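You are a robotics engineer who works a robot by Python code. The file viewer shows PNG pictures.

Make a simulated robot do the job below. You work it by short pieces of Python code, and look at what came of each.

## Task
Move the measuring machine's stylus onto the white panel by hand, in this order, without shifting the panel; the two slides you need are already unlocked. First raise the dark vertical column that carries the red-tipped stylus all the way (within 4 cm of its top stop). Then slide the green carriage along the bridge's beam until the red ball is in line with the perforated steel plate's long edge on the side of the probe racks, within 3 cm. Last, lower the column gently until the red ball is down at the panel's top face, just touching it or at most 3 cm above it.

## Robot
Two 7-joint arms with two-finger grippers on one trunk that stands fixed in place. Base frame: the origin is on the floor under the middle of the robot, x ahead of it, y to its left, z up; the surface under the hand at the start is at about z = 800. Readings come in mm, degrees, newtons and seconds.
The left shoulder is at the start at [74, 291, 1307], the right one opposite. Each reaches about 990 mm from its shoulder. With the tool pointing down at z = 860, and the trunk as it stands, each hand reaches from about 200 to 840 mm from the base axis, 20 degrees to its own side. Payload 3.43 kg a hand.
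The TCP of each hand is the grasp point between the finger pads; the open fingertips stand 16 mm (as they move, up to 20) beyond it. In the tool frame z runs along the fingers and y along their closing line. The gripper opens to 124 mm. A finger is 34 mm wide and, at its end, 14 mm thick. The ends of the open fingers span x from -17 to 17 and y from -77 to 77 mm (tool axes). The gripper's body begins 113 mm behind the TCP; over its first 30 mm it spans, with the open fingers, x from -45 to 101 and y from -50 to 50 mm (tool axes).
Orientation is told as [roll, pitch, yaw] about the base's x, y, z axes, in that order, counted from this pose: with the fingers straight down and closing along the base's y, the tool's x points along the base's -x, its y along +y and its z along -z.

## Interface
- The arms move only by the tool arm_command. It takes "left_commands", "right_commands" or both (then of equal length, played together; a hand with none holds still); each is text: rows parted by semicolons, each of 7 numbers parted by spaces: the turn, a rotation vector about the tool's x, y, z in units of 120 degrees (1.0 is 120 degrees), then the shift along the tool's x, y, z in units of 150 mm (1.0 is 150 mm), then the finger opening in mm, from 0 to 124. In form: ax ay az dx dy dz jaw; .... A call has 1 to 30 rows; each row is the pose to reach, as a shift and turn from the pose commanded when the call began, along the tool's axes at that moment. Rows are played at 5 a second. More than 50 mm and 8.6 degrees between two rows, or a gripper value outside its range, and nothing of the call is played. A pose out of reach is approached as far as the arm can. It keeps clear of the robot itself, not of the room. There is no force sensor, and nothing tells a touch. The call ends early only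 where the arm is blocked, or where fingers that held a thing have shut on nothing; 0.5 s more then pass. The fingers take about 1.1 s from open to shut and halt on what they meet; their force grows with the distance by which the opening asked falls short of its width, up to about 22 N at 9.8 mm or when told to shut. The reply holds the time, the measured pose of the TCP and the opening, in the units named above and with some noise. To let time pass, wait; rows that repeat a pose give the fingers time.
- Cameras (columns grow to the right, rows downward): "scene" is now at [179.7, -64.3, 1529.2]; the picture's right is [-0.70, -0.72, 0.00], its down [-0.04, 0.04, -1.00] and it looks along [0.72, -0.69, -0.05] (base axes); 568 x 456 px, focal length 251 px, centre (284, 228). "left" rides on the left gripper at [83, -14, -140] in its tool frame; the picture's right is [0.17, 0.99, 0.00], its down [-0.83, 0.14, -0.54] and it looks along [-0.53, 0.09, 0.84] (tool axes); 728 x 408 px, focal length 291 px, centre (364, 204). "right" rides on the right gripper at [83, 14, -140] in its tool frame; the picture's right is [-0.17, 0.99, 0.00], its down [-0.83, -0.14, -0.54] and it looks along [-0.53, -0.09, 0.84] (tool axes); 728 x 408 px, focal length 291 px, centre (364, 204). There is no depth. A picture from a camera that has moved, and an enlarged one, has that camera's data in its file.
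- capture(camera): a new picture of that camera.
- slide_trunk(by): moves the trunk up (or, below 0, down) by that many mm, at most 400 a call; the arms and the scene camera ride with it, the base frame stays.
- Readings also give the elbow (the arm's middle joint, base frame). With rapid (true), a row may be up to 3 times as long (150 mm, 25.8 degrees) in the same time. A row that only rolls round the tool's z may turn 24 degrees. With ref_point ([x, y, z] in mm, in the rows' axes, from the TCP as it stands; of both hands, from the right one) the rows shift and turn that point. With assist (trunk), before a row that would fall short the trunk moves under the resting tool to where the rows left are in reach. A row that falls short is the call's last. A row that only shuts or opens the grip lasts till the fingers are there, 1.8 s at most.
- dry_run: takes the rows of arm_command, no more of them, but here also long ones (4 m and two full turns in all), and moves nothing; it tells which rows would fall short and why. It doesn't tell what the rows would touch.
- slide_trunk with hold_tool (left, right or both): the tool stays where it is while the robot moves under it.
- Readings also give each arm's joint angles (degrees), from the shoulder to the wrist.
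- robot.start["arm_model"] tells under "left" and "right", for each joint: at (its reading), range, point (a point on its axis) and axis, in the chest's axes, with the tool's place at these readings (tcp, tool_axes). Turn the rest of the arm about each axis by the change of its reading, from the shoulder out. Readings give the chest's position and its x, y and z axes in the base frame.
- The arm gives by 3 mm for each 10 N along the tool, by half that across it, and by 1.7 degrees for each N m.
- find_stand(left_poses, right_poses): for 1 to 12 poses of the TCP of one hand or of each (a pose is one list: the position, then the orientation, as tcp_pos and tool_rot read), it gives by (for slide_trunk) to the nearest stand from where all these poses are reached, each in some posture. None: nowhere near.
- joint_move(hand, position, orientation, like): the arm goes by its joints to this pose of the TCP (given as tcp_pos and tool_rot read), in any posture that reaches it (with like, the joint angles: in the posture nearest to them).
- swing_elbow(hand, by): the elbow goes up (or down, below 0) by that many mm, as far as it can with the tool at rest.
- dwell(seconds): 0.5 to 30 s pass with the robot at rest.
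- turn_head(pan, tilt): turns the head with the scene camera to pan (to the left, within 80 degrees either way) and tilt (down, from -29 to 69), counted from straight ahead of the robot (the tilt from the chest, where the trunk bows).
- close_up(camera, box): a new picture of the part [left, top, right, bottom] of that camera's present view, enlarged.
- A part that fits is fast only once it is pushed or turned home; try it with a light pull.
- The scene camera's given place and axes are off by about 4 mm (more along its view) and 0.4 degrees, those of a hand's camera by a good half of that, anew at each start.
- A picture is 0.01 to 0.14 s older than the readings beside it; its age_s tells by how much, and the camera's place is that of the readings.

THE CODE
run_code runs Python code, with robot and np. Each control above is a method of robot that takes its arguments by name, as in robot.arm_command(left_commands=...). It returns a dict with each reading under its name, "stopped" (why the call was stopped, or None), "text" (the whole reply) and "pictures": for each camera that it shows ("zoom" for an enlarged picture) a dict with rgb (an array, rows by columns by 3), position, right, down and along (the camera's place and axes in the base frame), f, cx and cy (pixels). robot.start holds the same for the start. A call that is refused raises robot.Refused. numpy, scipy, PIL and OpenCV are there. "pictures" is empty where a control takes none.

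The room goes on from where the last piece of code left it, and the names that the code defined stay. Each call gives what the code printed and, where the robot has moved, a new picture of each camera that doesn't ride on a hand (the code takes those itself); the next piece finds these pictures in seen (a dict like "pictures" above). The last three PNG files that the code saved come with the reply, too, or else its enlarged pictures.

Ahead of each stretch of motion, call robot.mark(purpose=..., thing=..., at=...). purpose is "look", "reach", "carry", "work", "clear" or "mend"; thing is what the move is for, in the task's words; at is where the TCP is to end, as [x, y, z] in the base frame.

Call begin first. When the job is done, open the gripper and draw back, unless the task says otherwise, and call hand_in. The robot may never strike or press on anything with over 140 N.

Request:
begin()

```text
The code runs in /workdir/runs/start0.
t: 0.0
left_tcp_pos: [595.3, 290.5, 1272.9]
left_tool_rot: [0.0, 0.0, 0.0]
left_finger_gap: 123.9
left_joint angles: [165.6, 21.7, -129.5, 80.1, -83.7, 46.6, 134.7]
left_elbow: [329.1, 411.4, 1568.3]
right_tcp_pos: [254.5, -833.2, 1324.0]
right_tool_rot: [0.0, 0.0, 0.0]
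right_finger_gap: 124.1
right_joint angles: [16.9, 141.3, -44.8, 58.9, -76.7, 70.8, 49.9]
right_elbow: [142.4, -549.9, 1586.9]
trunk travel left (down, up): [-463.0, 128.0]
chest position: [56.0, -0.4, 1316.4]
chest axes: [[0.895, 0.0, -0.446], [0.0, 1.0, 0.0], [0.446, 0.0, 0.895]]
head pan, tilt: [-44.1, 3.0]
at 0 s; pictures: scene
```

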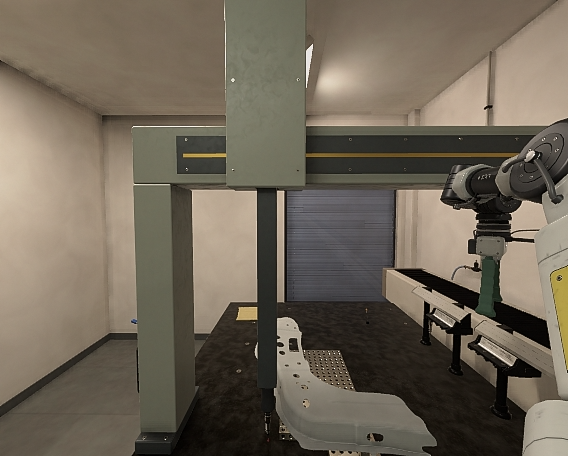

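```python
from PIL import Image
print(robot.start.keys())
print(robot.start['text'])
print(robot.start['arm_model'])
P={}
for c in ['scene','left','right']:
    r=robot.capture(camera=c)
    p=r['pictures'][c]; P[c]=p
    print(c,{k:v for k,v in p.items() if k!='rgb'})
    Image.fromarray(p['rgb']).resize((p['rgb'].shape[1]*2,p['rgb'].shape[0]*2),Image.LANCZOS).save(f'{c}0.png')
```

```text
dict_keys(['stopped', 'text', 't', 'left_tcp_pos', 'left_tool_rot', 'left_finger_gap', 'left_joint angles', 'left_elbow', 'right_tcp_pos', 'right_tool_rot', 'right_finger_gap', 'right_joint angles', 'right_elbow', 'trunk travel left (down, up)', 'chest position', 'chest axes', 'head pan, tilt', 'pictures', 'arm_model'])
t: 0.0
left_tcp_pos: [595.3, 290.5, 1272.9]
left_tool_rot: [0.0, 0.0, 0.0]
left_finger_gap: 123.9
left_joint angles: [165.6, 21.7, -129.5, 80.1, -83.7, 46.6, 134.7]
left_elbow: [329.1, 411.4, 1568.3]
right_tcp_pos: [254.5, -833.2, 1324.0]
right_tool_rot: [0.0, 0.0, 0.0]
right_finger_gap: 124.1
right_joint angles: [16.9, 141.3, -44.8, 58.9, -76.7, 70.8, 49.9]
right_elbow: [142.4, -549.9, 1586.9]
trunk travel left (down, up): [-463.0, 128.0]
chest position: [56.0, -0.4, 1316.4]
chest axes: [[0.895, 0.0, -0.446], [0.0, 1.0, 0.0], [0.446, 0.0, 0.895]]
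head pan, tilt: [-44.1, 3.0]
{'left': {'at': [165.61, 21.75, -129.46, 80.06, -83.65, 46.55, 134.71], 'range': [[-66.0, 170.0], [-23.0, 147.0], [-147.0, 147.0], [2.0, 144.0], [-84.0, 84.0], [-115.0, 115.0], [-172.0, 172.0]], 'point': [[20.0, 216.0, 0.0], [20.0, 291.0, 0.0], [46.7, 333.7, 103.9], [130.9, 410.5, 350.0], [331.3, 249.6, 452.8], [392.6, 291.0, 421.7], [417.2, 291.0, 372.5]], 'axis': [[0.0, -1.0, 0.0], [-0.9686, 0.0, 0.2486], [-0.2309, -0.3705, -0.8997], [0.6893, 0.5903, -0.42], [-0.1088, -0.4888, -0.8656], [-0.6356, 0.7037, -0.3175], [-0.4466, 0.0003, 0.8947]], 'slides': [False, False, False, False, False, False, False], 'tcp': [502.1, 290.9, 202.5], 'tool_axes': [[-0.8947, 0.0003, -0.4466], [0.0004, 1.0, -0.0001], [0.4466, -0.0003, -0.8947]]}, 'right': {'at': [16.91, 141.28, -44.82, 58.93, -76.65, 70.82, 49.87], 'range': [[-66.0, 170.0], [-23.0, 147.0], [-147.0, 147.0], [2.0, 144.0], [-84.0, 84.0], [-115.0, 115.0], [-172.0, 172.0]], 'point': [[20.0, -216.1, 0.0], [20.0, -291.0, 0.0], [-6.2, -363.2, 86.2], [-41.4, -549.3, 280.3], [96.8, -775.7, 359.6], [64.8, -833.6, 314.1], [89.4, -833.6, 264.9]], 'axis': [[0.0, -1.0, 0.0], [-0.9568, 0.0, -0.2908], [-0.2269, -0.6255, 0.7465], [0.5454, 0.5534, 0.6295], [-0.6108, -0.2519, 0.7507], [0.6844, -0.6446, 0.3405], [0.446, 0.0008, -0.895]], 'slides': [False, False, False, False, False, False, False], 'tcp': [174.1, -833.4, 94.9], 'tool_axes': [[-0.895, 0.0001, -0.446], [-0.0002, 1.0, 0.0008], [0.446, 0.0008, -0.895]]}}
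scene {'position': array([ 179.7,  -64.3, 1529.2]), 'right': array([-0.6957, -0.7183,  0.    ]), 'down': array([-0.0377,  0.0365, -0.9986]), 'along': array([ 0.7173, -0.6948, -0.0524]), 'f': 251.2, 'cx': 284.0, 'cy': 228.0, 'age_s': 0.121}
left {'position': array([ 512.7,  277.4, 1413.5]), 'right': array([-1.664e-01,  9.860e-01,  4.000e-04]), 'down': array([0.8305, 0.1399, 0.5391]), 'along': array([ 0.5316,  0.09  , -0.8422]), 'f': 291.2, 'cx': 364.0, 'cy': 204.0, 'age_s': 0.12}
right {'position': array([ 172.2, -820. , 1463.1]), 'right': array([1.654e-01, 9.863e-01, 7.000e-04]), 'down': array([ 0.8306, -0.1397,  0.5392]), 'along': array([ 0.5318, -0.0886, -0.8422]), 'f': 291.2, 'cx': 364.0, 'cy': 204.0, 'age_s': 0.111}
at 0 s; pictures: scene0.png, left0.png, right0.png
```

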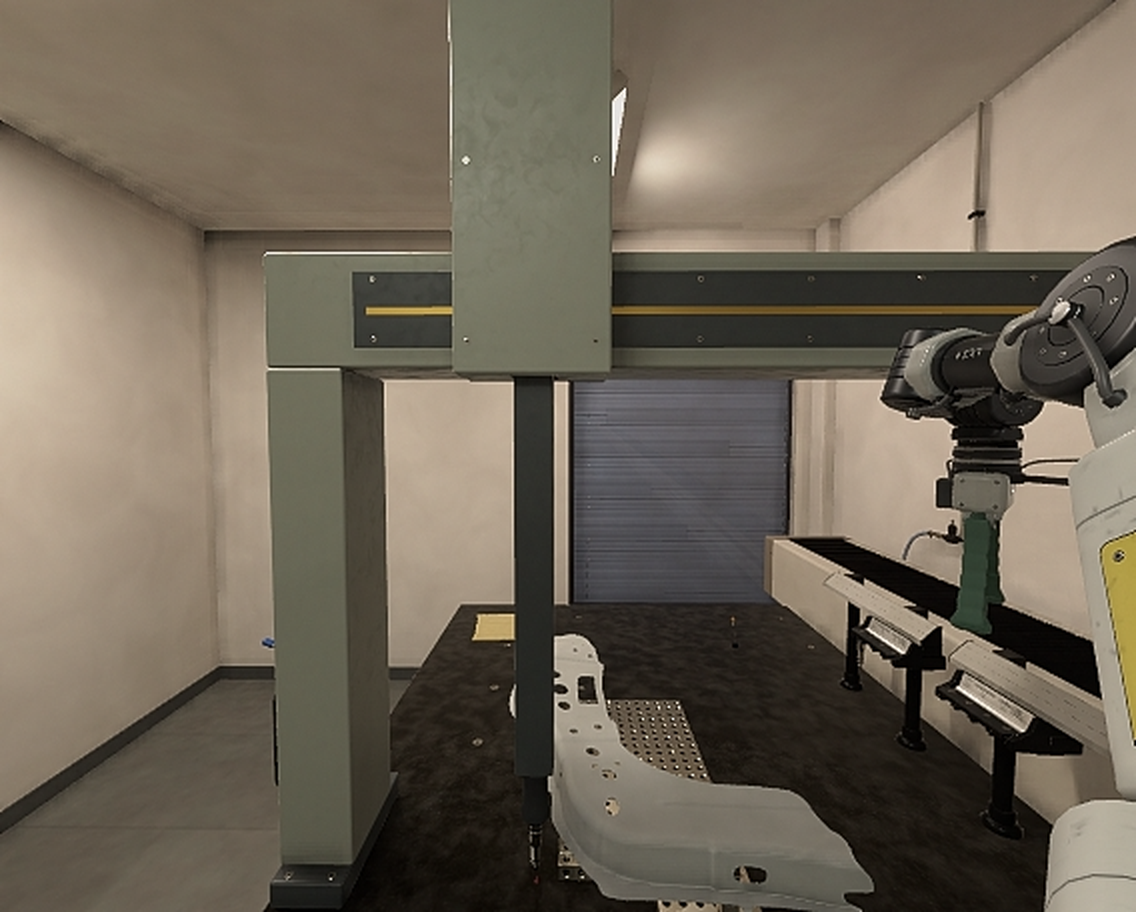

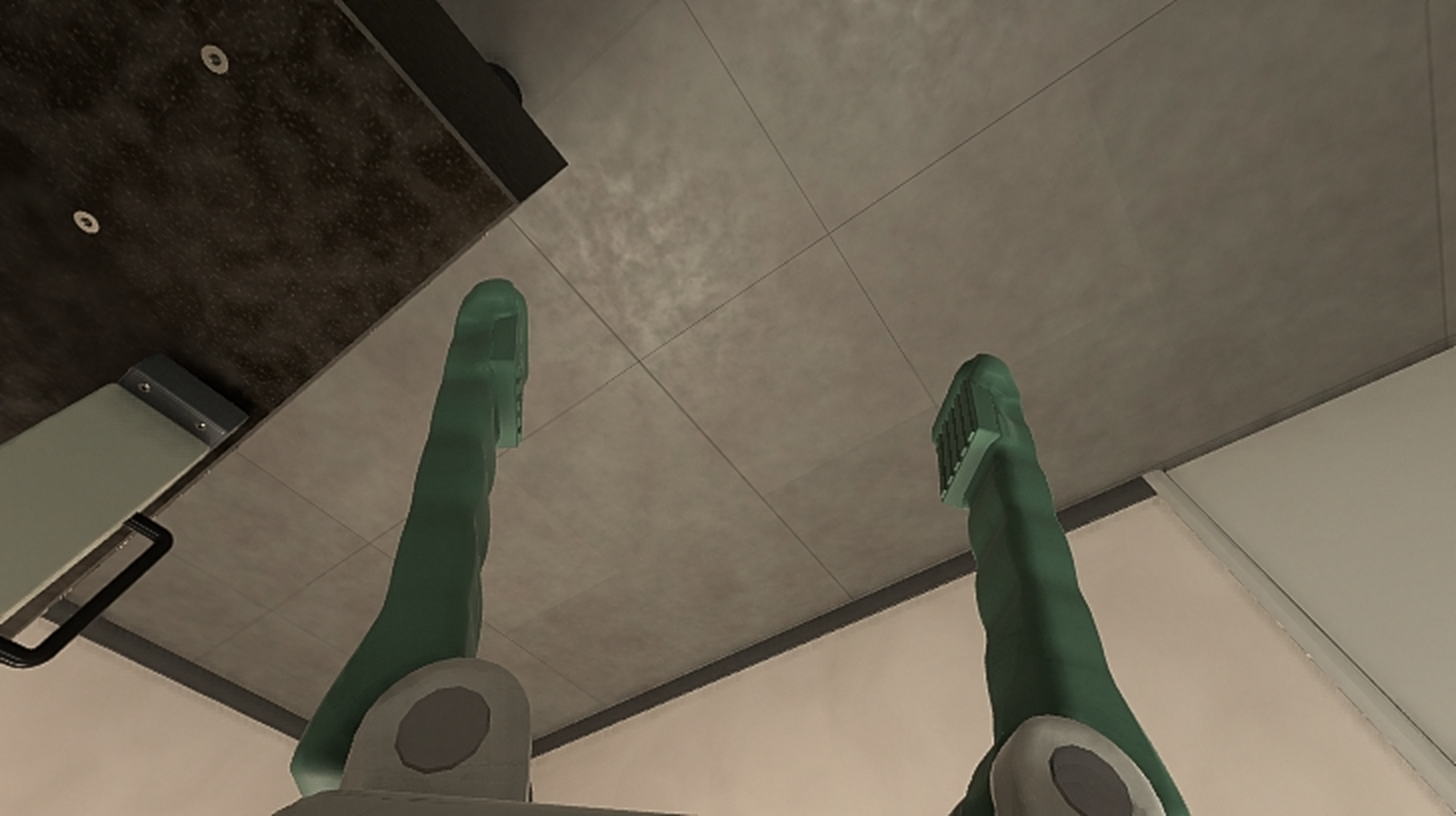

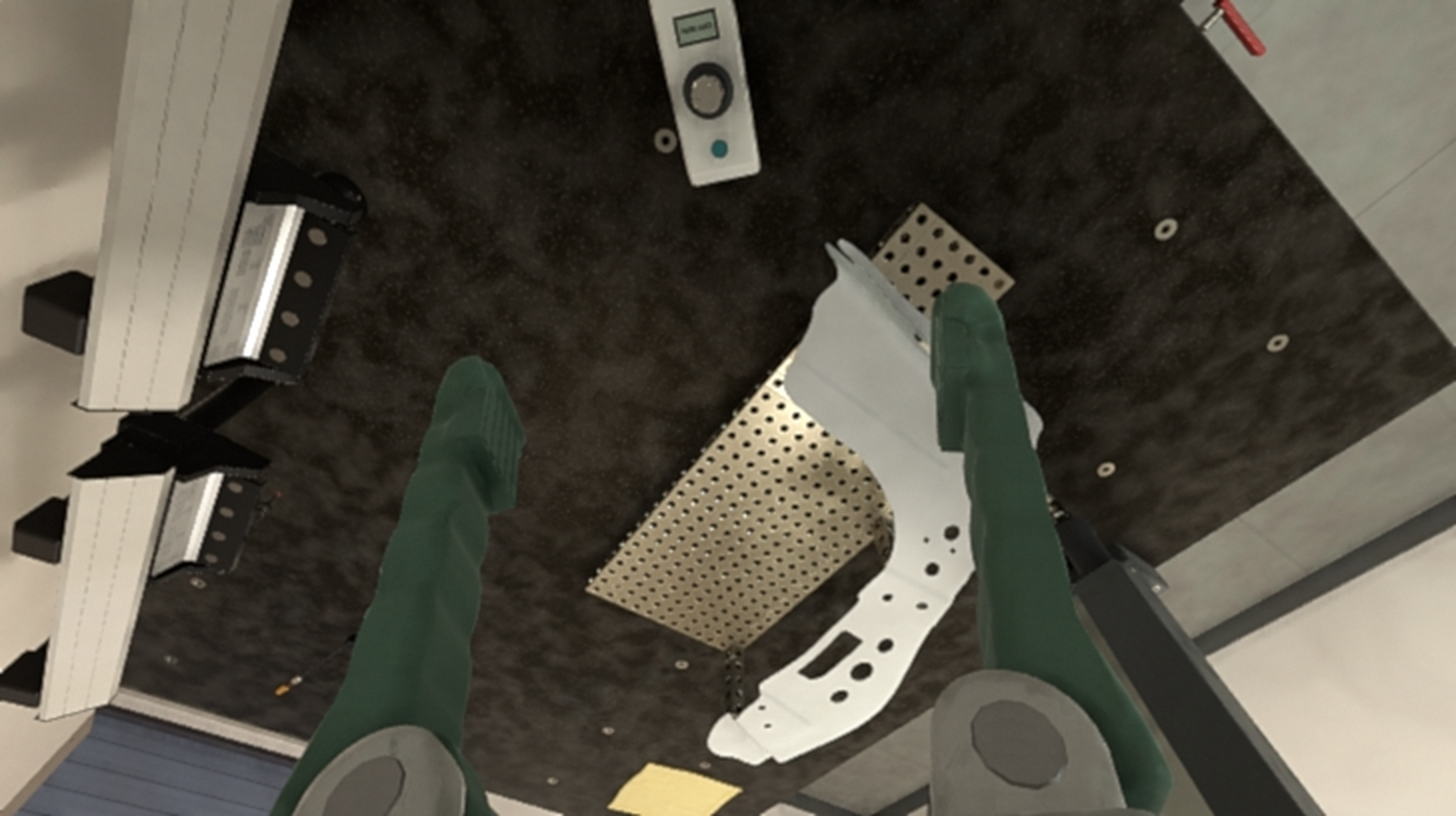

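```python
Z={}
def zoom(c,box,name=None):
    r=robot.close_up(camera=c,box=box)
    p=r['pictures']['zoom']
    if name:
        Z[name]=p
        Image.fromarray(p['rgb']).save(name+'.png')
    print(name,p['rgb'].shape,{k:v for k,v in p.items() if k!='rgb'})
    return p
def ray(p,u,v):
    d=p['along']+p['right']*(u-p['cx'])/p['f']+p['down']*(v-p['cy'])/p['f']
    return np.array(p['position'],float),d/np.linalg.norm(d)
def hitz(p,u,v,z):
    o,d=ray(p,u,v); return o+d*(z-o[2])/d[2]
def proj(p,X):
    X=np.array(X,float)-p['position']
    return np.array([p['cx']+p['f']*(X@p['right'])/(X@p['along']),p['cy']+p['f']*(X@p['down'])/(X@p['along'])])
def tri(*rs):
    A=np.zeros((3,3));b=np.zeros(3)
    for o,d in rs:
        M=np.eye(3)-np.outer(d,d);A+=M;b+=M@o
    X=np.linalg.solve(A,b)
    return X,[round(float(np.linalg.norm(np.cross(X-o,d))),1) for o,d in rs]
np.set_printoptions(precision=1,suppress=True)
zoom('scene',[220,340,365,456],'za')
zoom('scene',[200,110,350,230],'zb')
zoom('right',[470,200,650,320],'zc');
```

```text
za (456, 568, 3) {'position': array([ 179.7,  -64.3, 1529.2]), 'right': array([-0.7, -0.7,  0. ]), 'down': array([-0.,  0., -1.]), 'along': array([ 0.7, -0.7, -0.1]), 'f': 983.9, 'cx': 250.7, 'cy': -437.1, 'age_s': 0.121}
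zb (456, 568, 3) {'position': array([ 179.7,  -64.3, 1529.2]), 'right': array([-0.7, -0.7,  0. ]), 'down': array([-0.,  0., -1.]), 'along': array([ 0.7, -0.7, -0.1]), 'f': 951.1, 'cx': 318.1, 'cy': 447.6, 'age_s': 0.121}
zc (408, 728, 3) {'position': array([ 172.2, -820. , 1463.1]), 'right': array([0.2, 1. , 0. ]), 'down': array([ 0.8, -0.1,  0.5]), 'along': array([ 0.5, -0.1, -0.8]), 'f': 990.2, 'cx': -302.4, 'cy': 13.6, 'age_s': 0.111}
at 0 s; pictures: za.png, zb.png, zc.png
```

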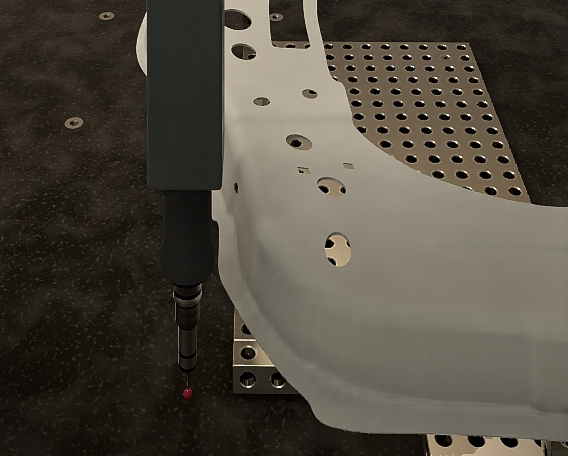

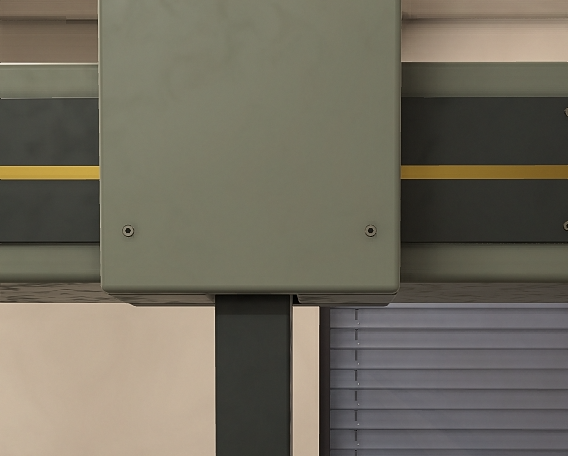

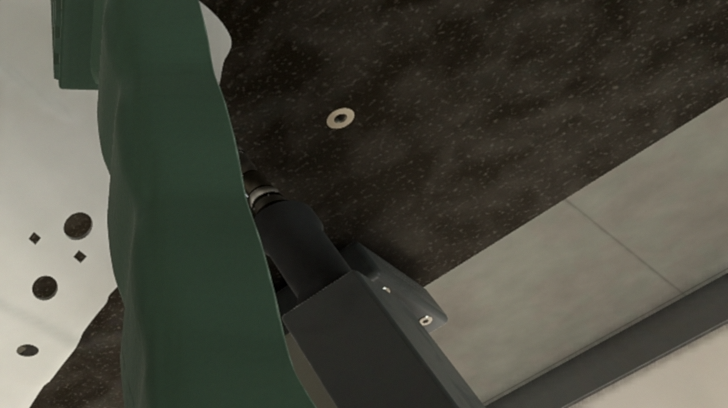

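```python
print(tri(ray(Z['za'],222,190),ray(Z['zc'],353,270)))
robot.mark(purpose='look',thing='white panel and perforated steel plate',at=[254.5,-833.2,1324.0])
r=robot.turn_head(pan=-50,tilt=32)
print(r['text'])
```

```text
(array([ 671.1, -512.5, 1054.4]), [0.3, 0.3])
t: 1.3
left_tcp_pos: [595.3, 290.5, 1272.9]
left_tool_rot: [0.0, 0.0, 0.0]
left_finger_gap: 123.9
left_joint angles: [165.6, 21.7, -129.5, 80.1, -83.6, 46.6, 134.7]
left_elbow: [329.1, 411.4, 1568.3]
right_tcp_pos: [254.5, -833.2, 1323.9]
right_tool_rot: [0.0, 0.0, 0.0]
right_finger_gap: 124.1
right_joint angles: [16.9, 141.3, -44.8, 58.9, -76.6, 70.8, 49.9]
right_elbow: [142.4, -549.9, 1586.9]
trunk travel left (down, up): [-463.0, 128.0]
chest position: [56.0, -0.4, 1316.4]
chest axes: [[0.895, 0.0, -0.446], [0.0, 1.0, 0.0], [0.446, 0.0, 0.895]]
head pan, tilt: [-50.1, 32.1]
at 1 s; pictures: scene
```

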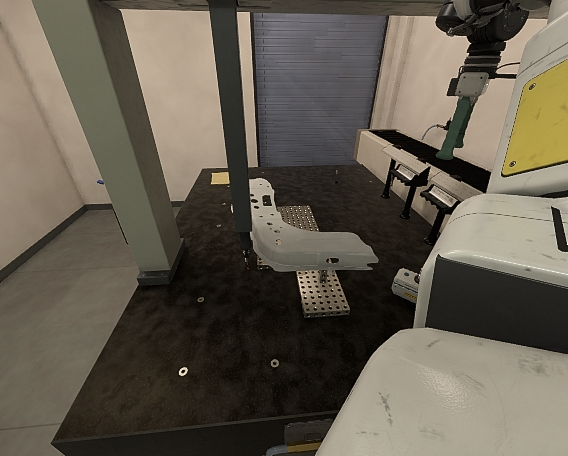

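```python
S1=seen['scene']
zoom('scene',[230,190,390,325],'zd')
zoom('right',[380,80,560,200],'ze')
zoom('right',[270,200,510,390],'zf');
```

```text
zd (456, 568, 3) {'position': array([ 171.5,  -69.5, 1481.8]), 'right': array([-0.8, -0.6,  0. ]), 'down': array([-0.3,  0.4, -0.8]), 'along': array([ 0.5, -0.7, -0.5]), 'f': 848.4, 'cx': 196.2, 'cy': 128.4, 'age_s': 0.126}
ze (408, 728, 3) {'position': array([ 172.2, -820. , 1463.1]), 'right': array([0.2, 1. , 0. ]), 'down': array([ 0.8, -0.1,  0.5]), 'along': array([ 0.5, -0.1, -0.8]), 'f': 990.2, 'cx': 3.6, 'cy': 421.6, 'age_s': 0.116}
zf (408, 728, 3) {'position': array([ 172.2, -820. , 1463.1]), 'right': array([0.2, 1. , 0. ]), 'down': array([ 0.8, -0.1,  0.5]), 'along': array([ 0.5, -0.1, -0.8]), 'f': 625.4, 'cx': 308.2, 'cy': 8.6, 'age_s': 0.116}
at 1 s; pictures: zd.png, ze.png, zf.png
```

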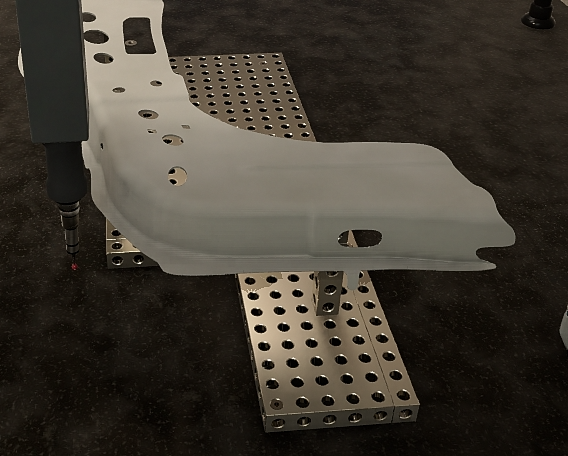

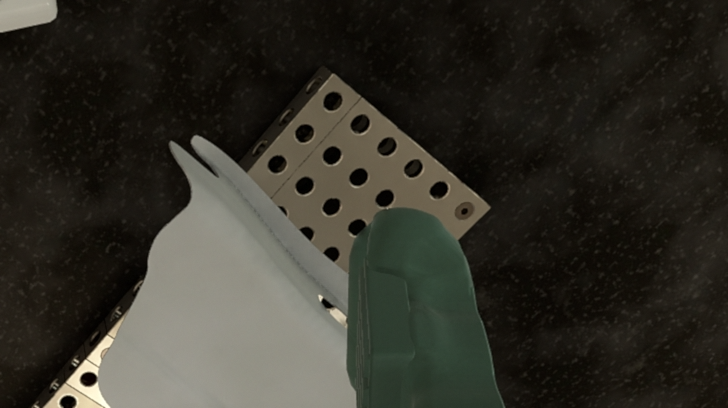

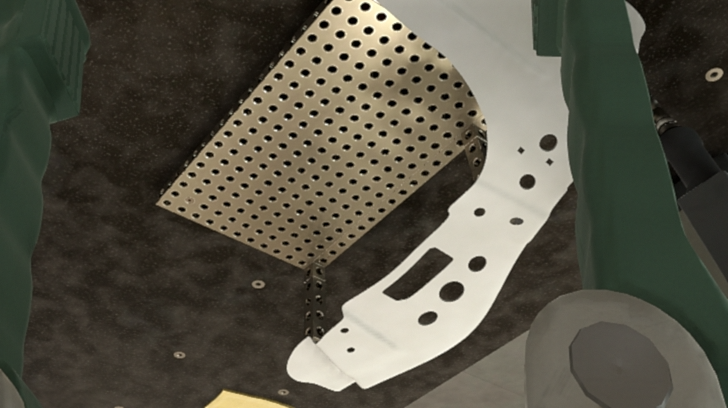

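```python
c1=tri(ray(Z['zd'],419,404),ray(Z['ze'],333,73));print('near right',c1)
c2=tri(ray(Z['zd'],263,417),ray(Z['ze'],491,208));print('near left',c2)
c3=tri(ray(Z['zd'],281.5,53),ray(Z['zf'],157,205),ray(Z['za'],469,43));print('far right',c3)
print('tip',tri(ray(Z['zd'],515,243),ray(Z['ze'],170,141)))
print('tip2',tri(ray(Z['zd'],496,267),ray(Z['ze'],195,135)))
print('hole',tri(ray(Z['zd'],177,176),ray(Z['zf'],548,143)), tri(ray(Z['zd'],173,141),ray(Z['zf'],548,143)))
print('hole',tri(ray(Z['zd'],148,114),ray(Z['zf'],527.5,182)))
d=c3[0]-c1[0];print(np.degrees(np.arctan2(d[1],d[0])))
d=c2[0]-c1[0];print(np.degrees(np.arctan2(d[1],d[0])))
# beam direction from the first pic
p=P['scene']
for pts in [[(132.5,126.5),(540,126.5)],[(184,155),(510,155)]]:
    a,b=[hitz(p,u,v,1800) for u,v in pts]; d=b-a; print(np.degrees(np.arctan2(d[1],d[0])))
# left camera table edge
p=P['left']
a,b=[hitz(p,u/2,v/2,800) for u,v in [(338,0),(520,204)]];d=b-a;print(a,b,np.degrees(np.arctan2(d[1],d[0])))
a,b=[hitz(p,u/2,v/2,800) for u,v in [(520,204),(255,425)]];d=b-a;print(a,b,np.degrees(np.arctan2(d[1],d[0])))
p=S1
for uv in [(52,442),(202,168),(355,165),(336,410)]: print(hitz(p,*uv,800))
```

```text
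near right (array([ 360.7, -638. ,  813.3]), [2.9, 2.9])
near left (array([ 470. , -529. ,  811.1]), [2.2, 2.2])
far right (array([  907.5, -1182.1,   806.9]), [0.5, 1.0, 0.9])
tip (array([ 342.3, -759.5,  948.6]), [2.3, 2.3])
tip2 (array([ 349.5, -743. ,  924.7]), [2.7, 2.7])
hole (array([ 688.7, -641.7,  955. ]), [17.1, 17.1]) (array([ 687.4, -647.3,  980.3]), [0.5, 0.5])
hole (array([ 743. , -668.1,  982.6]), [1.2, 1.2])
-44.86012502094477
44.88956931320789
-134.08431798346356
-134.08431798346354
[543.5 -58.6 800. ] [691.3  92.3 800. ] 45.59922139290384
[691.3  92.3 800. ] [1025.4 -247.   800. ] -45.434427768229
[695.  88. 800.]
[ 1989.3 -1186.1   800. ]
[ 1055.1 -2069.3   800. ]
[ 253.8 -360.1  800. ]
at 1 s; pictures: none, as the robot has not moved
```

```python
th=np.radians(-45)
A=np.array([np.cos(th),np.sin(th),0]);Rr=np.array([np.sin(th),-np.cos(th),0]);U=np.array([0,0,1.])
M=np.array([A,Rr,U])
def m(X): return M@np.array(X,float)
def b(a,r,z): return M.T@np.array([a,r,z],float)
def hita(p,u,v,a):
    o,d=ray(p,u,v); return o+d*(a-o@A)/(d@A)
def hitr(p,u,v,r):
    o,d=ray(p,u,v); return o+d*(r-o@Rr)/(d@Rr)
print(m(c1[0]),m(c2[0]),m(c3[0]),m([671.1,-512.5,1054.4]))
print('col L',m(hita(Z['za'],148,190,837)),'ball',m(hita(Z['za'],187,393,862)),m(hita(Z['zd'],74,266,862)))
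print('col top',m(hita(Z['zb'],216,296,837)),m(hita(Z['zb'],291,296,837)))
import cv2
def enh(p,name,lo=None,hi=None,s=2):
    g=cv2.cvtColor(p['rgb'],cv2.COLOR_RGB2GRAY).astype(np.float32)
    g=cv2.GaussianBlur(g,(0,0),1.0)
    g=np.clip((g-lo)/(hi-lo),0,1)*255
    Image.fromarray(g.astype(np.uint8)).resize((g.shape[1]*s,g.shape[0]*s),Image.BICUBIC).save(name+'.png')
def avgzoom(c,box,name,n=8):
    ps=[robot.close_up(camera=c,box=box)['pictures']['zoom'] for i in range(n)]
    p=dict(ps[0]);p['rgb']=np.mean([q['rgb'] for q in ps],0).round().astype(np.uint8);Z[name]=p
    return p
p=avgzoom('scene',[285,215,380,285],'zg',3); print(p['rgb'][200,250]);enh(p,'zg',80,160)
p=avgzoom('right',[370,115,520,260],'zh',3); print(p['rgb'][200,330]);enh(p,'zh',120,220)
```

```text
[706.1 196.1 813.3] [706.4  41.8 811.1] [1477.6  194.2  806.9] [ 836.9 -112.1 1054.4]
col L [ 837.  -164.2 1054.1] ball [ 862.  -139.4  881.9] [ 862.  -140.3  882.5]
col top [ 837.  -163.2 1599.8] [ 837.  -111.  1599.7]
[132 125 112]
[142 141 129]
at 1 s; pictures: zg.png, zh.png
```

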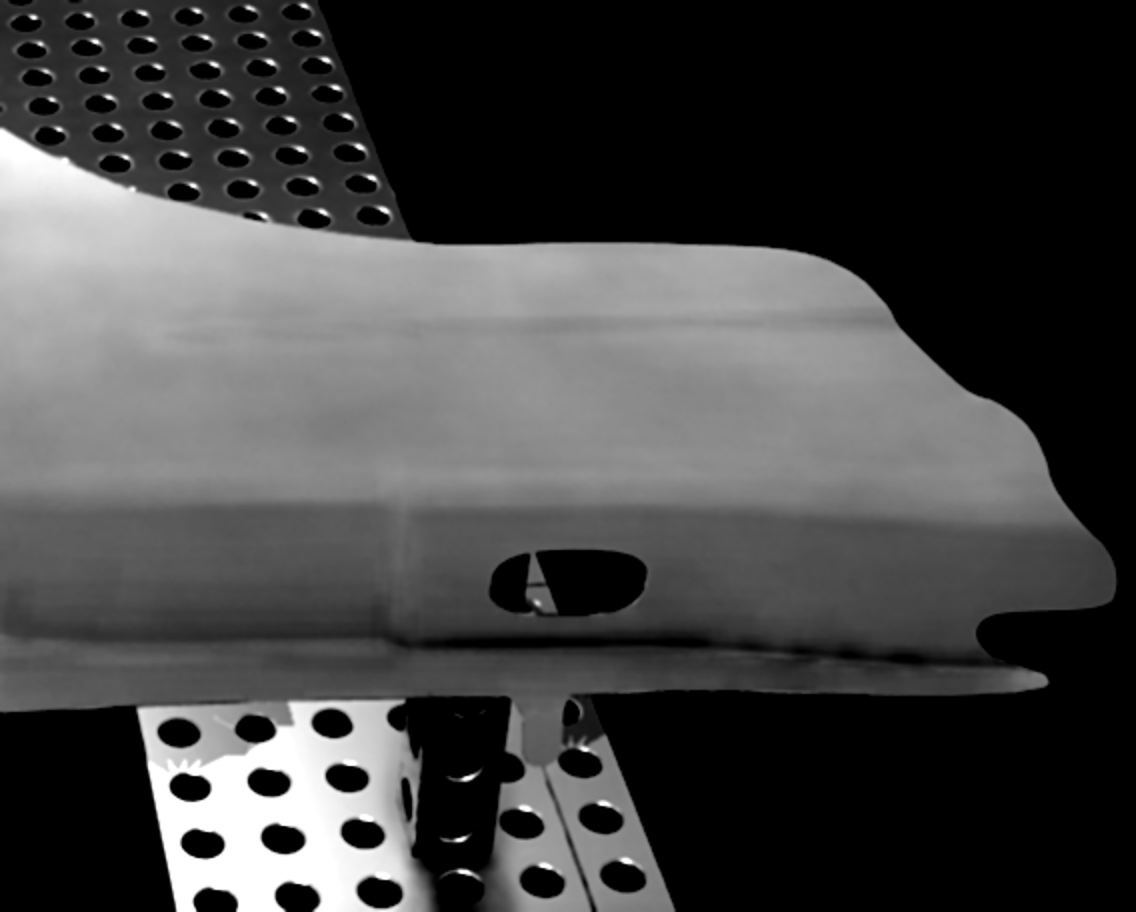

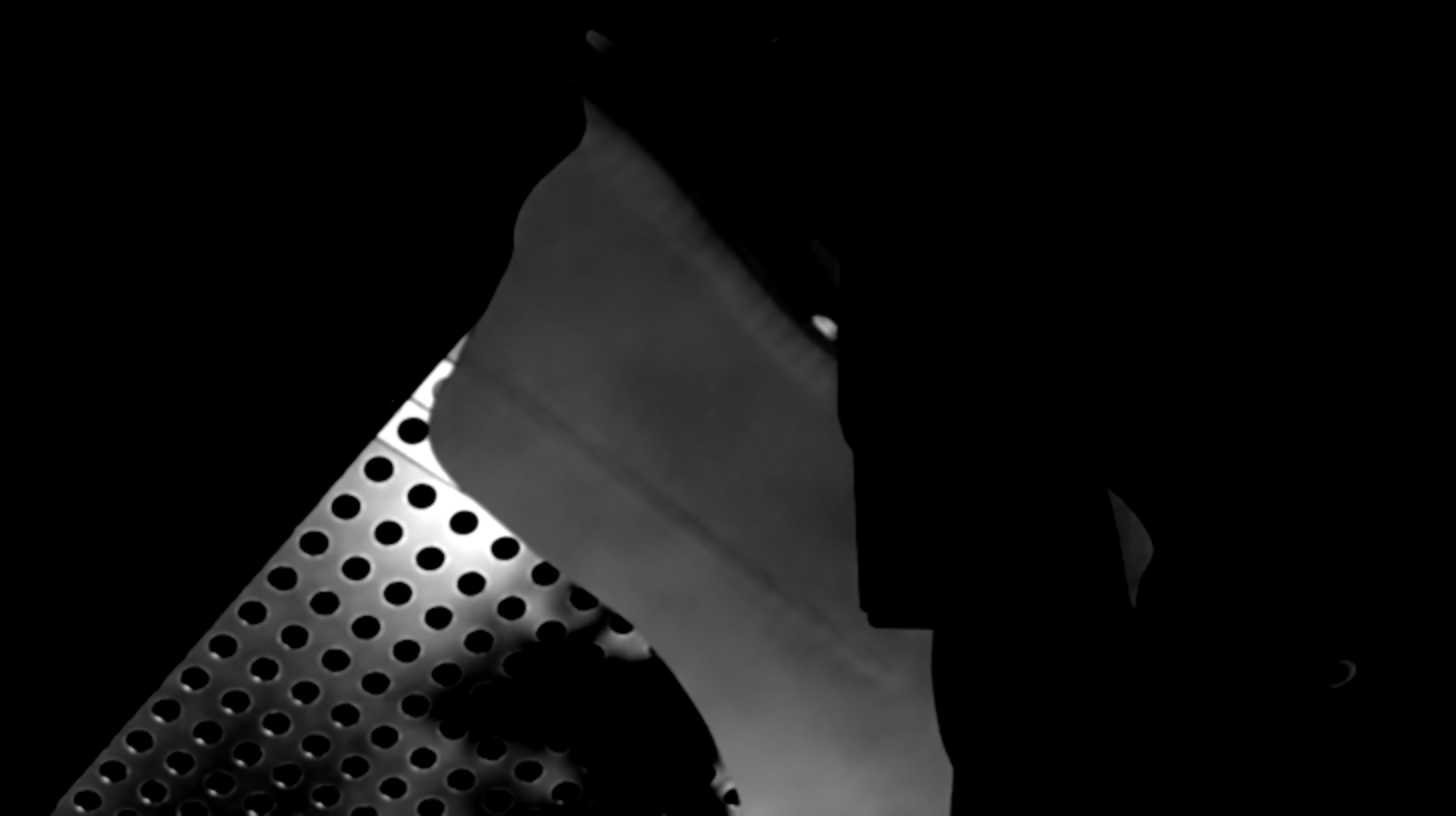

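```python
def plane(p,uv1,uv2,s=2):
    o,d1=ray(p,uv1[0]/s,uv1[1]/s);o,d2=ray(p,uv2[0]/s,uv2[1]/s);n=np.cross(d1,d2);n/=np.linalg.norm(n);return n,n@o
def line_at(pl1,pl2,r):
    return m(np.linalg.solve(np.array([pl1[0],pl2[0],Rr]),[pl1[1],pl2[1],r]))
for nm,g,h in [('crease',[(400,327),(880,317)],[(470,360),(780,590)]),('front',[(450,500),(850,512)],[(640,145),(800,315)]),('far',[(450,243),(740,245)],[(470,497),(620,622)])]:
    print(nm,[line_at(plane(Z['zg'],*g),plane(Z['zh'],*h),r) for r in (150,195,240)])
for g,h in [((893,318),(460,355)),((830,260),(430,440)),((1025,420),(520,205)),((1055,490),(585,140)),((975,395),(513,255))]:
    X,e=tri(ray(Z['zg'],g[0]/2,g[1]/2),ray(Z['zh'],h[0]/2,h[1]/2));print(m(X),e)
from scipy.spatial.transform import Rotation as Rot
R0=np.diag([-1.,1,-1])
def R_of(rpy): return Rot.from_euler('xyz',rpy,degrees=True).as_matrix()@R0
def rpy_of(R): return Rot.from_matrix(R@R0.T).as_euler('xyz',degrees=True)
def toolR(pitch,camup,yaw=0):
    # fingers along A, pitched down by pitch
    a=np.cos(np.radians(yaw))*A-np.sin(np.radians(yaw))*Rr
    z=np.cos(np.radians(pitch))*a-np.sin(np.radians(pitch))*U
    x=np.sin(np.radians(pitch))*a+np.cos(np.radians(pitch))*U
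    if not camup: x=-x
    return np.array([x,np.cross(z,x),z]).T
for camup in (0,1):
  for pitch in (1,15,30):
    R=toolR(pitch,camup);o=list(rpy_of(R))
    poses=[list(b(862,r,z))+o for r,z in [(-138,1090),(-138,1300),(-138,1550),(30,1550),(195,1550),(195,1350),(195,1180)]]
    print(camup,pitch,np.array(o),robot.find_stand(right_poses=[[float(v) for v in p] for p in poses])['text'])
```

```text
crease [array([873.5, 150. , 985.8]), array([871.3, 195. , 985.7]), array([869. , 240. , 985.7])]
front [array([799.6, 150. , 977.2]), array([792.5, 195. , 977.8]), array([785.4, 240. , 978.5])]
far [array([919.9, 150. , 983.8]), array([913.6, 195. , 984.9]), array([907.4, 240. , 986. ])]
[872.1 259.2 980.4] [2.3, 2.3]
[901.7 248.9 982.8] [1.2, 1.2]
[819.3 278.1 981.3] [1.7, 1.7]
[791.4 275.3 979.1] [0.9, 0.9]
[833.6 268.9 980.5] [1.3, 1.3]
0 1 [  0. -89. -45.] by: 0.0
0 15 [  0. -75. -45.] by: 0.0
0 30 [  0. -60. -45.] by: 100.0
1 1 [ -0.  89. 135.] by: 0.0
1 15 [ -0.  75. 135.] by: 0.0
1 30 [  0.  60. 135.] by: 100.0
at 1 s; pictures: scene
```

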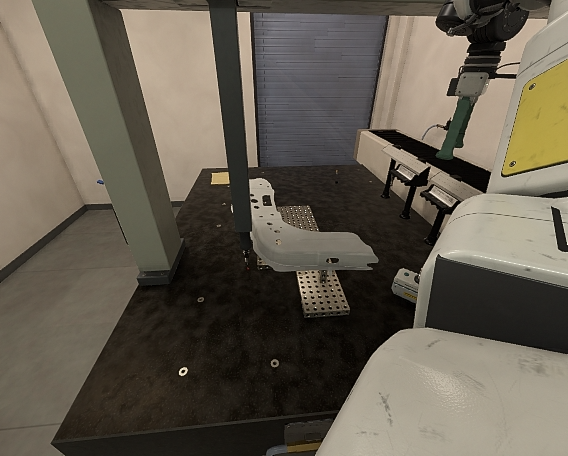

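```python
print('col back',m(hitr(Z['zc'],283,317,-112)),m(hitz(Z['zc'],283,317,1054.4)))
from scipy.spatial.transform import Slerp
def rows_from(p0,Rc,poses):
    out=[]
    for p,R,j in poses:
        rv=Rot.from_matrix(Rc.T@R).as_rotvec(degrees=True)/120
        d=Rc.T@(np.array(p)-p0)/150
        out.append(' '.join(f'{v:.5f}' for v in list(rv)+list(d))+f' {j:.1f}')
    return '; '.join(out)
p0=np.array(r['right_tcp_pos']) if isinstance(r,dict) else np.array([254.5,-833.2,1324.0])
Rc=R_of([0,0,0])
for camup in (0,1):
  for pitch in (0,10,20):
    R=toolR(pitch,camup)
    sl=Slerp([0,1],Rot.from_matrix([Rc,R]))
    pre=b(780,-138,1090)
    poses=[(p0+(pre-p0)*t,sl(t).as_matrix(),124) for t in np.linspace(0,1,9)[1:]]
    poses+=[(b(862,rr,z),R,124) for rr,z in [(-138,1090),(-138,1200),(-138,1300),(-138,1400),(-138,1500),(-138,1560),(-30,1560),(80,1560),(195,1560),(195,1450),(195,1350),(195,1270),(195,1200)]]
    d=robot.dry_run(right_commands=rows_from(p0,Rc,poses))
    print(camup,pitch,d['text'])
```

```text
col back [ 886.1 -112.  1054.8] [ 886.3 -112.5 1054.4]
0 0 right hand would fall short: row 6, 7, 8, 9, 10, 11, 12, 13, 14, 15 (row 6: joint 7 at its end (1 is at the shoulder); short by 59.0 mm and 10.0 degrees; another posture of the arm reaches the last pose; with assist the robot looks for a place from which the rows are in reach)
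0 10 right hand would fall short: row 6, 7, 8, 9, 10, 11, 12, 13, 14, 15 (row 6: joint 5, 7 at its end (1 is at the shoulder); short by 50.0 mm and 8.0 degrees; another posture of the arm reaches the last pose; with assist the robot looks for a place from which the rows are in reach)
0 20 right hand would fall short: row 6, 7, 8, 9, 10, 11, 12, 13, 14, 15 (row 6: joint 5, 7 at its end (1 is at the shoulder); short by 37.0 mm and 5.0 degrees; another posture of the arm reaches the last pose; with assist the robot looks for a place from which the rows are in reach)
1 0 right hand would fall short: row 5, 6, 7, 8, 9, 10, 11, 12, 13, 14, 15, 16 (row 5: joint 2, 5 at its end (1 is at the shoulder); short by 72.0 mm and 18.0 degrees; another posture of the arm reaches the last pose; with assist the robot looks for a place from which the rows are in reach)
1 10 right hand would fall short: row 5, 6, 7, 8, 9, 10, 11, 12, 13, 14, 15 (row 5: joint 2, 5 at its end (1 is at the shoulder); short by 34.0 mm and 8.0 degrees; another posture of the arm reaches the last pose; with assist the robot looks for a place from which the rows are in reach)
1 20 right hand would fall short: row 6, 7, 8, 9, 10, 11, 13, 14, 15 (row 6: joint 2, 5 at its end (1 is at the shoulder); short by 56.0 mm and 14.0 degrees; another posture of the arm reaches the last pose; with assist the robot looks for a place from which the rows are in reach)
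at 1 s; pictures: scene
```

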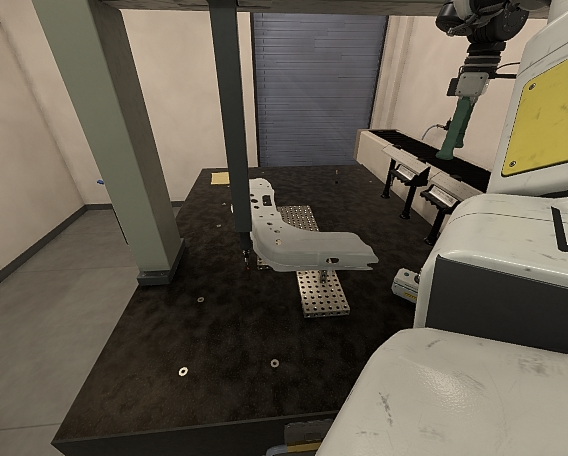

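```python
am=robot.start['arm_model']['right']
q_at=np.array(am['at']);rng=np.array(am['range']);pts=np.array(am['point']);axs=np.array(am['axis']);axs/=np.linalg.norm(axs,axis=1)[:,None]
Cp=np.array(robot.start['chest position']);Ca=np.array(robot.start['chest axes']).T
u_,s_,v_=np.linalg.svd(Ca);Ca=u_@v_
TA=np.array(am['tool_axes']).T
def rod(k,t):
    K=np.array([[0,-k[2],k[1]],[k[2],0,-k[0]],[-k[1],k[0],0]]);return np.eye(3)+np.sin(t)*K+(1-np.cos(t))*K@K
def fk(q,Cp=Cp):
    R=Ca.copy();t=Cp.copy();J=[];Ax=[]
    for i in range(7):
        J.append(R@pts[i]+t);Ax.append(R@axs[i])
        Ri=rod(axs[i],np.radians(q[i]-q_at[i]));t=t+R@(pts[i]-Ri@pts[i]);R=R@Ri
    return R@np.array(am['tcp'])+t,R@TA,np.array(J),np.array(Ax)
q0=np.array(robot.start['right_joint angles'])
print(fk(q0)[0],fk(q0)[1]);print(np.array([m(x) for x in fk(q0)[2]]))
from scipy.optimize import least_squares
mid=rng.mean(1);half=(rng[:,1]-rng[:,0])/2
def ik(p,R,qi,w=0.02,wc=0.0,Cp=Cp):
    def f(q):
        P_,R_,_,_=fk(q,Cp)
        return np.r_[P_-p,Rot.from_matrix(R_@R.T).as_rotvec()*300,w*(q-qi),wc*((q-mid)/half)**3]
    s=least_squares(f,np.clip(qi,rng[:,0]+.5,rng[:,1]-.5),bounds=(rng[:,0],rng[:,1]),max_nfev=60)
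    return s.x,np.linalg.norm(s.fun[:6])
rs=np.random.default_rng(0)
for camup in (0,1):
  for pitch in (0,15):
    R=toolR(pitch,camup);sol=[]
    for k in range(25):
        q,e=ik(b(862,-138,1090),R,rs.uniform(rng[:,0],rng[:,1]),w=0,wc=2)
        if e<1 and not any(np.abs(q-s).max()<15 for s in sol): sol.append(q)
    print(camup,pitch)
    for q in sol: print('  ',q,'elbow',m(fk(q)[2][3]))
```

```text
[ 254.2 -833.8 1324. ] [[-1.  0. -0.]
 [ 0.  1.  0.]
 [ 0.  0. -1.]]
[[ 205.3  100.8 1307.5]
 [ 258.3  153.8 1307.5]
 [ 320.   194.2 1396.3]
 [ 490.5  286.8 1585.8]
 [ 763.   334.3 1595.4]
 [ 769.3  409.9 1568.9]
 [ 769.4  409.9 1513.9]]
0 0
   [-56.6 135.4  40.4 102.6  21.3 -99.9 113.9] elbow [ 643.5  129.8 1317.8]
   [ 46.4   4.2  -7.4  99.5  56.2 -22.5 -19.6] elbow [389.1  57.3 957.3]
   [ 114.    49.6 -116.8  102.6  -21.4  -99.9  139.6] elbow [ 643.5  156.8 1281.4]
0 15
   [ 94.3  56.7 -85.3 106.7   1.3 -93.1  99.6] elbow [ 629.8  212.4 1220.1]
   [ 53.8  -1.9  -1.2 102.6  63.9 -37.7 -37.2] elbow [393.8  -0.3 980.4]
1 0
   [ 46.2  -3.2   1.2 100.5  48.1 -18.6 155.6] elbow [356.7  26.2 956.6]
   [ 106.7   49.8 -103.1  101.   -43.  -101.3  -27.4] elbow [ 640.7  158.4 1254.2]
   [-57.7 134.2  43.8 102.9  14.  -99.7 -61.7] elbow [ 644.   136.6 1313.2]
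1 15
   [ 88.   55.1 -71.2 106.  -26.7 -93.4 -61.9] elbow [ 625.   208.9 1199.9]
   [ 54.   -5.    2.2 102.9  61.  -35.9 140.9] elbow [380.7 -14.2 982.1]
at 1 s; pictures: none, as the robot has not moved
```

```python
way=[(760,-138,1090),(862,-138,1090)]+[(862,-138,z) for z in range(1140,1560,50)]+[(862,rr,1540) for rr in (-80,-20,40,100,150,195)]+[(862,195,z) for z in (1480,1420,1360,1300,1250,1205)]+[(810,195,1205),(760,195,1205)]
for pitch,qi in [(0,[46,20,-20,100,60,-30,-10]),(-8,[46,20,-20,100,60,-30,-10])]:
    R=toolR(pitch,0);q=np.array(qi,float);print(pitch)
    for w_ in way:
        q,e=ik(b(*w_),R,q,w=0.03,wc=1.0)
        print(w_,q,round(e,1),m(fk(q)[2][3]))
```

```text
0
(760, -138, 1090) [ 39.7   3.  -20.4 112.7  71.7 -19.8 -29.2] 0.0 [347.5  77.2 939.7]
(862, -138, 1090) [ 46.9   7.9 -11.9  99.   60.2 -24.7 -17.2] 0.0 [406.4  71.6 960.5]
(862, -138, 1140) [ 50.6   6.5 -10.2 103.3  61.6 -28.4 -25.4] 0.0 [416.3  49.6 971. ]
(862, -138, 1190) [ 55.3   4.6  -8.4 106.4  63.5 -31.7 -34. ] 0.0 [427.4  21.5 986.6]
(862, -138, 1240) [ 61.    2.2  -6.4 108.4  65.6 -34.3 -43. ] 0.0 [ 438.9  -11.1 1008.7]
(862, -138, 1290) [ 67.6  -0.5  -4.2 109.2  67.9 -36.2 -52. ] 0.0 [ 450.   -46.  1038.4]
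(862, -138, 1340) [ 74.7  -3.3  -1.7 108.7  70.3 -37.2 -60.7] 0.0 [ 459.8  -80.1 1075.6]
(862, -138, 1390) [ 82.3  -5.9   0.8 107.   72.4 -37.4 -68.5] 0.0 [ 467.5 -110.4 1119.2]
(862, -138, 1440) [ 90.2  -8.1   3.4 104.1  74.  -36.9 -74.9] 0.0 [ 473.1 -134.7 1167.1]
(862, -138, 1490) [ 98.   -9.7   5.8 100.   75.2 -35.9 -79.7] 0.0 [ 476.4 -151.8 1217.3]
(862, -138, 1540) [105.8 -10.8   8.1  94.7  75.9 -34.6 -82.8] 0.0 [ 477.7 -161.5 1268.3]
(862, -80, 1540) [107.1 -10.1  13.7 102.2  76.8 -37.9 -93.2] 0.0 [ 484.4 -157.6 1276.3]
(862, -20, 1540) [ 110.5   -9.6   21.   108.3   77.6  -41.2 -104.8] 0.0 [ 491.1 -154.  1297.7]
(862, 40, 1540) [ 116.3   -8.9   29.5  112.6   78.5  -44.2 -117.6] 0.0 [ 497.8 -147.9 1334.2]
(862, 100, 1540) [ 124.6   -7.5   39.1  115.1   79.4  -46.5 -131.6] 0.0 [ 503.7 -133.8 1386.1]
(862, 150, 1540) [ 133.4   -5.5   47.7  115.9   79.6  -47.1 -143.9] 0.0 [ 505.2 -111.8 1440.1]
(862, 195, 1540) [ 142.    -2.6   54.7  115.4   79.6  -46.8 -154.7] 0.0 [ 504.6  -80.6 1490.4]
(862, 195, 1480) [ 140.9   -3.8   63.2  122.1   77.   -52.1 -161. ] 0.0 [ 504.6  -88.4 1480. ]
(862, 195, 1420) [ 139.    -3.4   71.4  126.9   75.3  -59.3 -165.9] 0.0 [ 512.9  -90.4 1464.4]
(862, 195, 1360) [ 134.3   -2.1   78.3  129.7   74.   -68.  -167.3] 0.1 [ 529.   -92.  1431.5]
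(862, 195, 1300) [ 137.4   -2.2   94.4  131.2   53.2  -75.9 -160.5] 0.1 [ 526.1  -89.1 1443. ]
(862, 195, 1250) [ 148.2    6.5  112.3  130.6   42.6  -81.3 -172. ] 0.1 [ 542.4  -27.3 1496.1]
(862, 195, 1205) [ 151.9   14.7  124.7  129.1   28.   -86.2 -172. ] 0.1 [ 563.6   22.9 1504.3]
(810, 195, 1205) [ 144.7    7.7  120.9  138.    27.   -93.8 -160.6] 0.0 [ 554.7  -31.3 1471.7]
(760, 195, 1205) [ 156.    17.7  132.6  144.     3.5 -102.  -157.5] 11.1 [ 562.9   46.7 1519.2]
-8
(760, -138, 1090) [ 37.8   6.4 -22.9 108.6  69.6 -11.4 -20.9] 0.0 [353.4 101.7 937. ]
(862, -138, 1090) [ 45.3  10.4 -14.7  94.9  59.2 -15.3 -10. ] 0.0 [409.4  90.  958. ]
(862, -138, 1140) [ 48.1   9.7 -13.1 100.2  59.3 -19.5 -17.2] 0.0 [418.5  75.1 965.1]
(862, -138, 1190) [ 51.8   8.5 -11.5 104.3  59.8 -23.7 -24.5] 0.0 [429.5  54.1 976.1]
(862, -138, 1240) [ 56.5   6.9  -9.9 107.2  60.7 -27.5 -32. ] 0.0 [442.   27.9 992.1]
(862, -138, 1290) [ 62.2   5.   -8.3 108.8  62.  -30.9 -39.7] 0.0 [ 455.4   -1.9 1014.3]
(862, -138, 1340) [ 68.5   3.   -6.6 109.3  63.7 -33.7 -47.3] 0.0 [ 468.6  -33.4 1043.3]
(862, -138, 1390) [ 75.5   0.9  -4.9 108.5  65.6 -35.7 -54.7] 0.0 [ 480.6  -64.2 1079.2]
(862, -138, 1440) [ 82.8  -1.2  -3.2 106.5  67.5 -37.1 -61.3] 0.0 [ 490.5  -91.8 1120.9]
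(862, -138, 1490) [ 90.3  -2.9  -1.4 103.3  69.1 -37.8 -66.9] 0.0 [ 497.9 -114.4 1167. ]
(862, -138, 1540) [ 97.9  -4.3   0.2  98.9  70.3 -37.9 -71.1] 0.0 [ 502.6 -130.7 1215.7]
(862, -80, 1540) [ 98.   -2.8   5.3 106.3  70.9 -42.8 -79.3] 0.0 [ 512.1 -122.3 1215.7]
(862, -20, 1540) [ 99.6  -1.6  11.9 112.3  71.7 -48.2 -88.5] 0.0 [ 522.4 -115.8 1226. ]
(862, 40, 1540) [103.3  -0.4  19.5 116.5  73.1 -53.7 -99.1] 0.0 [ 533.6 -110.5 1249.2]
(862, 100, 1540) [ 109.7    0.7   28.4  118.9   75.9  -58.7 -112.9] 0.0 [ 544.8 -104.4 1290.2]
(862, 150, 1540) [ 118.4    1.4   37.7  119.4   79.1  -61.4 -128.4] 0.0 [ 549.6  -96.7 1345.6]
(862, 195, 1540) [ 129.1    2.3   47.3  118.7   81.9  -61.8 -145.1] 0.1 [ 547.3  -79.6 1412.7]
(862, 195, 1480) [ 125.8    0.    55.6  124.5   77.5  -67.3 -147.3] 0.0 [ 543.5  -93.8 1387.6]
(862, 195, 1420) [ 123.6   -4.7   67.8  129.    57.8  -73.7 -137.1] 0.1 [ 526.6 -117.3 1367.3]
(862, 195, 1360) [ 151.3   -2.2  102.9  131.1   34.9  -78.2 -157.7] 0.2 [ 496.6  -61.5 1521.8]
(862, 195, 1300) [ 155.4    7.6  115.4  130.8   34.2  -86.1 -171.3] 0.1 [ 528.5   -3.9 1533.8]
(862, 195, 1250) [ 156.9   16.4  126.4  129.3   22.4  -92.2 -172. ] 0.1 [ 556.    44.5 1527.7]
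(862, 195, 1205) [ 156.2   24.7  135.3  127.    12.7  -96.8 -172. ] 0.1 [ 581.9   86.8 1507.1]
(810, 195, 1205) [ 152.    20.3  132.6  135.5   16.9 -105.  -169.1] 0.0 [ 580.4   52.1 1494.6]
(760, 195, 1205) [ 145.7   16.   130.1  143.3   21.3 -113.4 -164.8] 0.0 [ 581.2   14.4 1466.8]
at 1 s; pictures: none, as the robot has not moved
```

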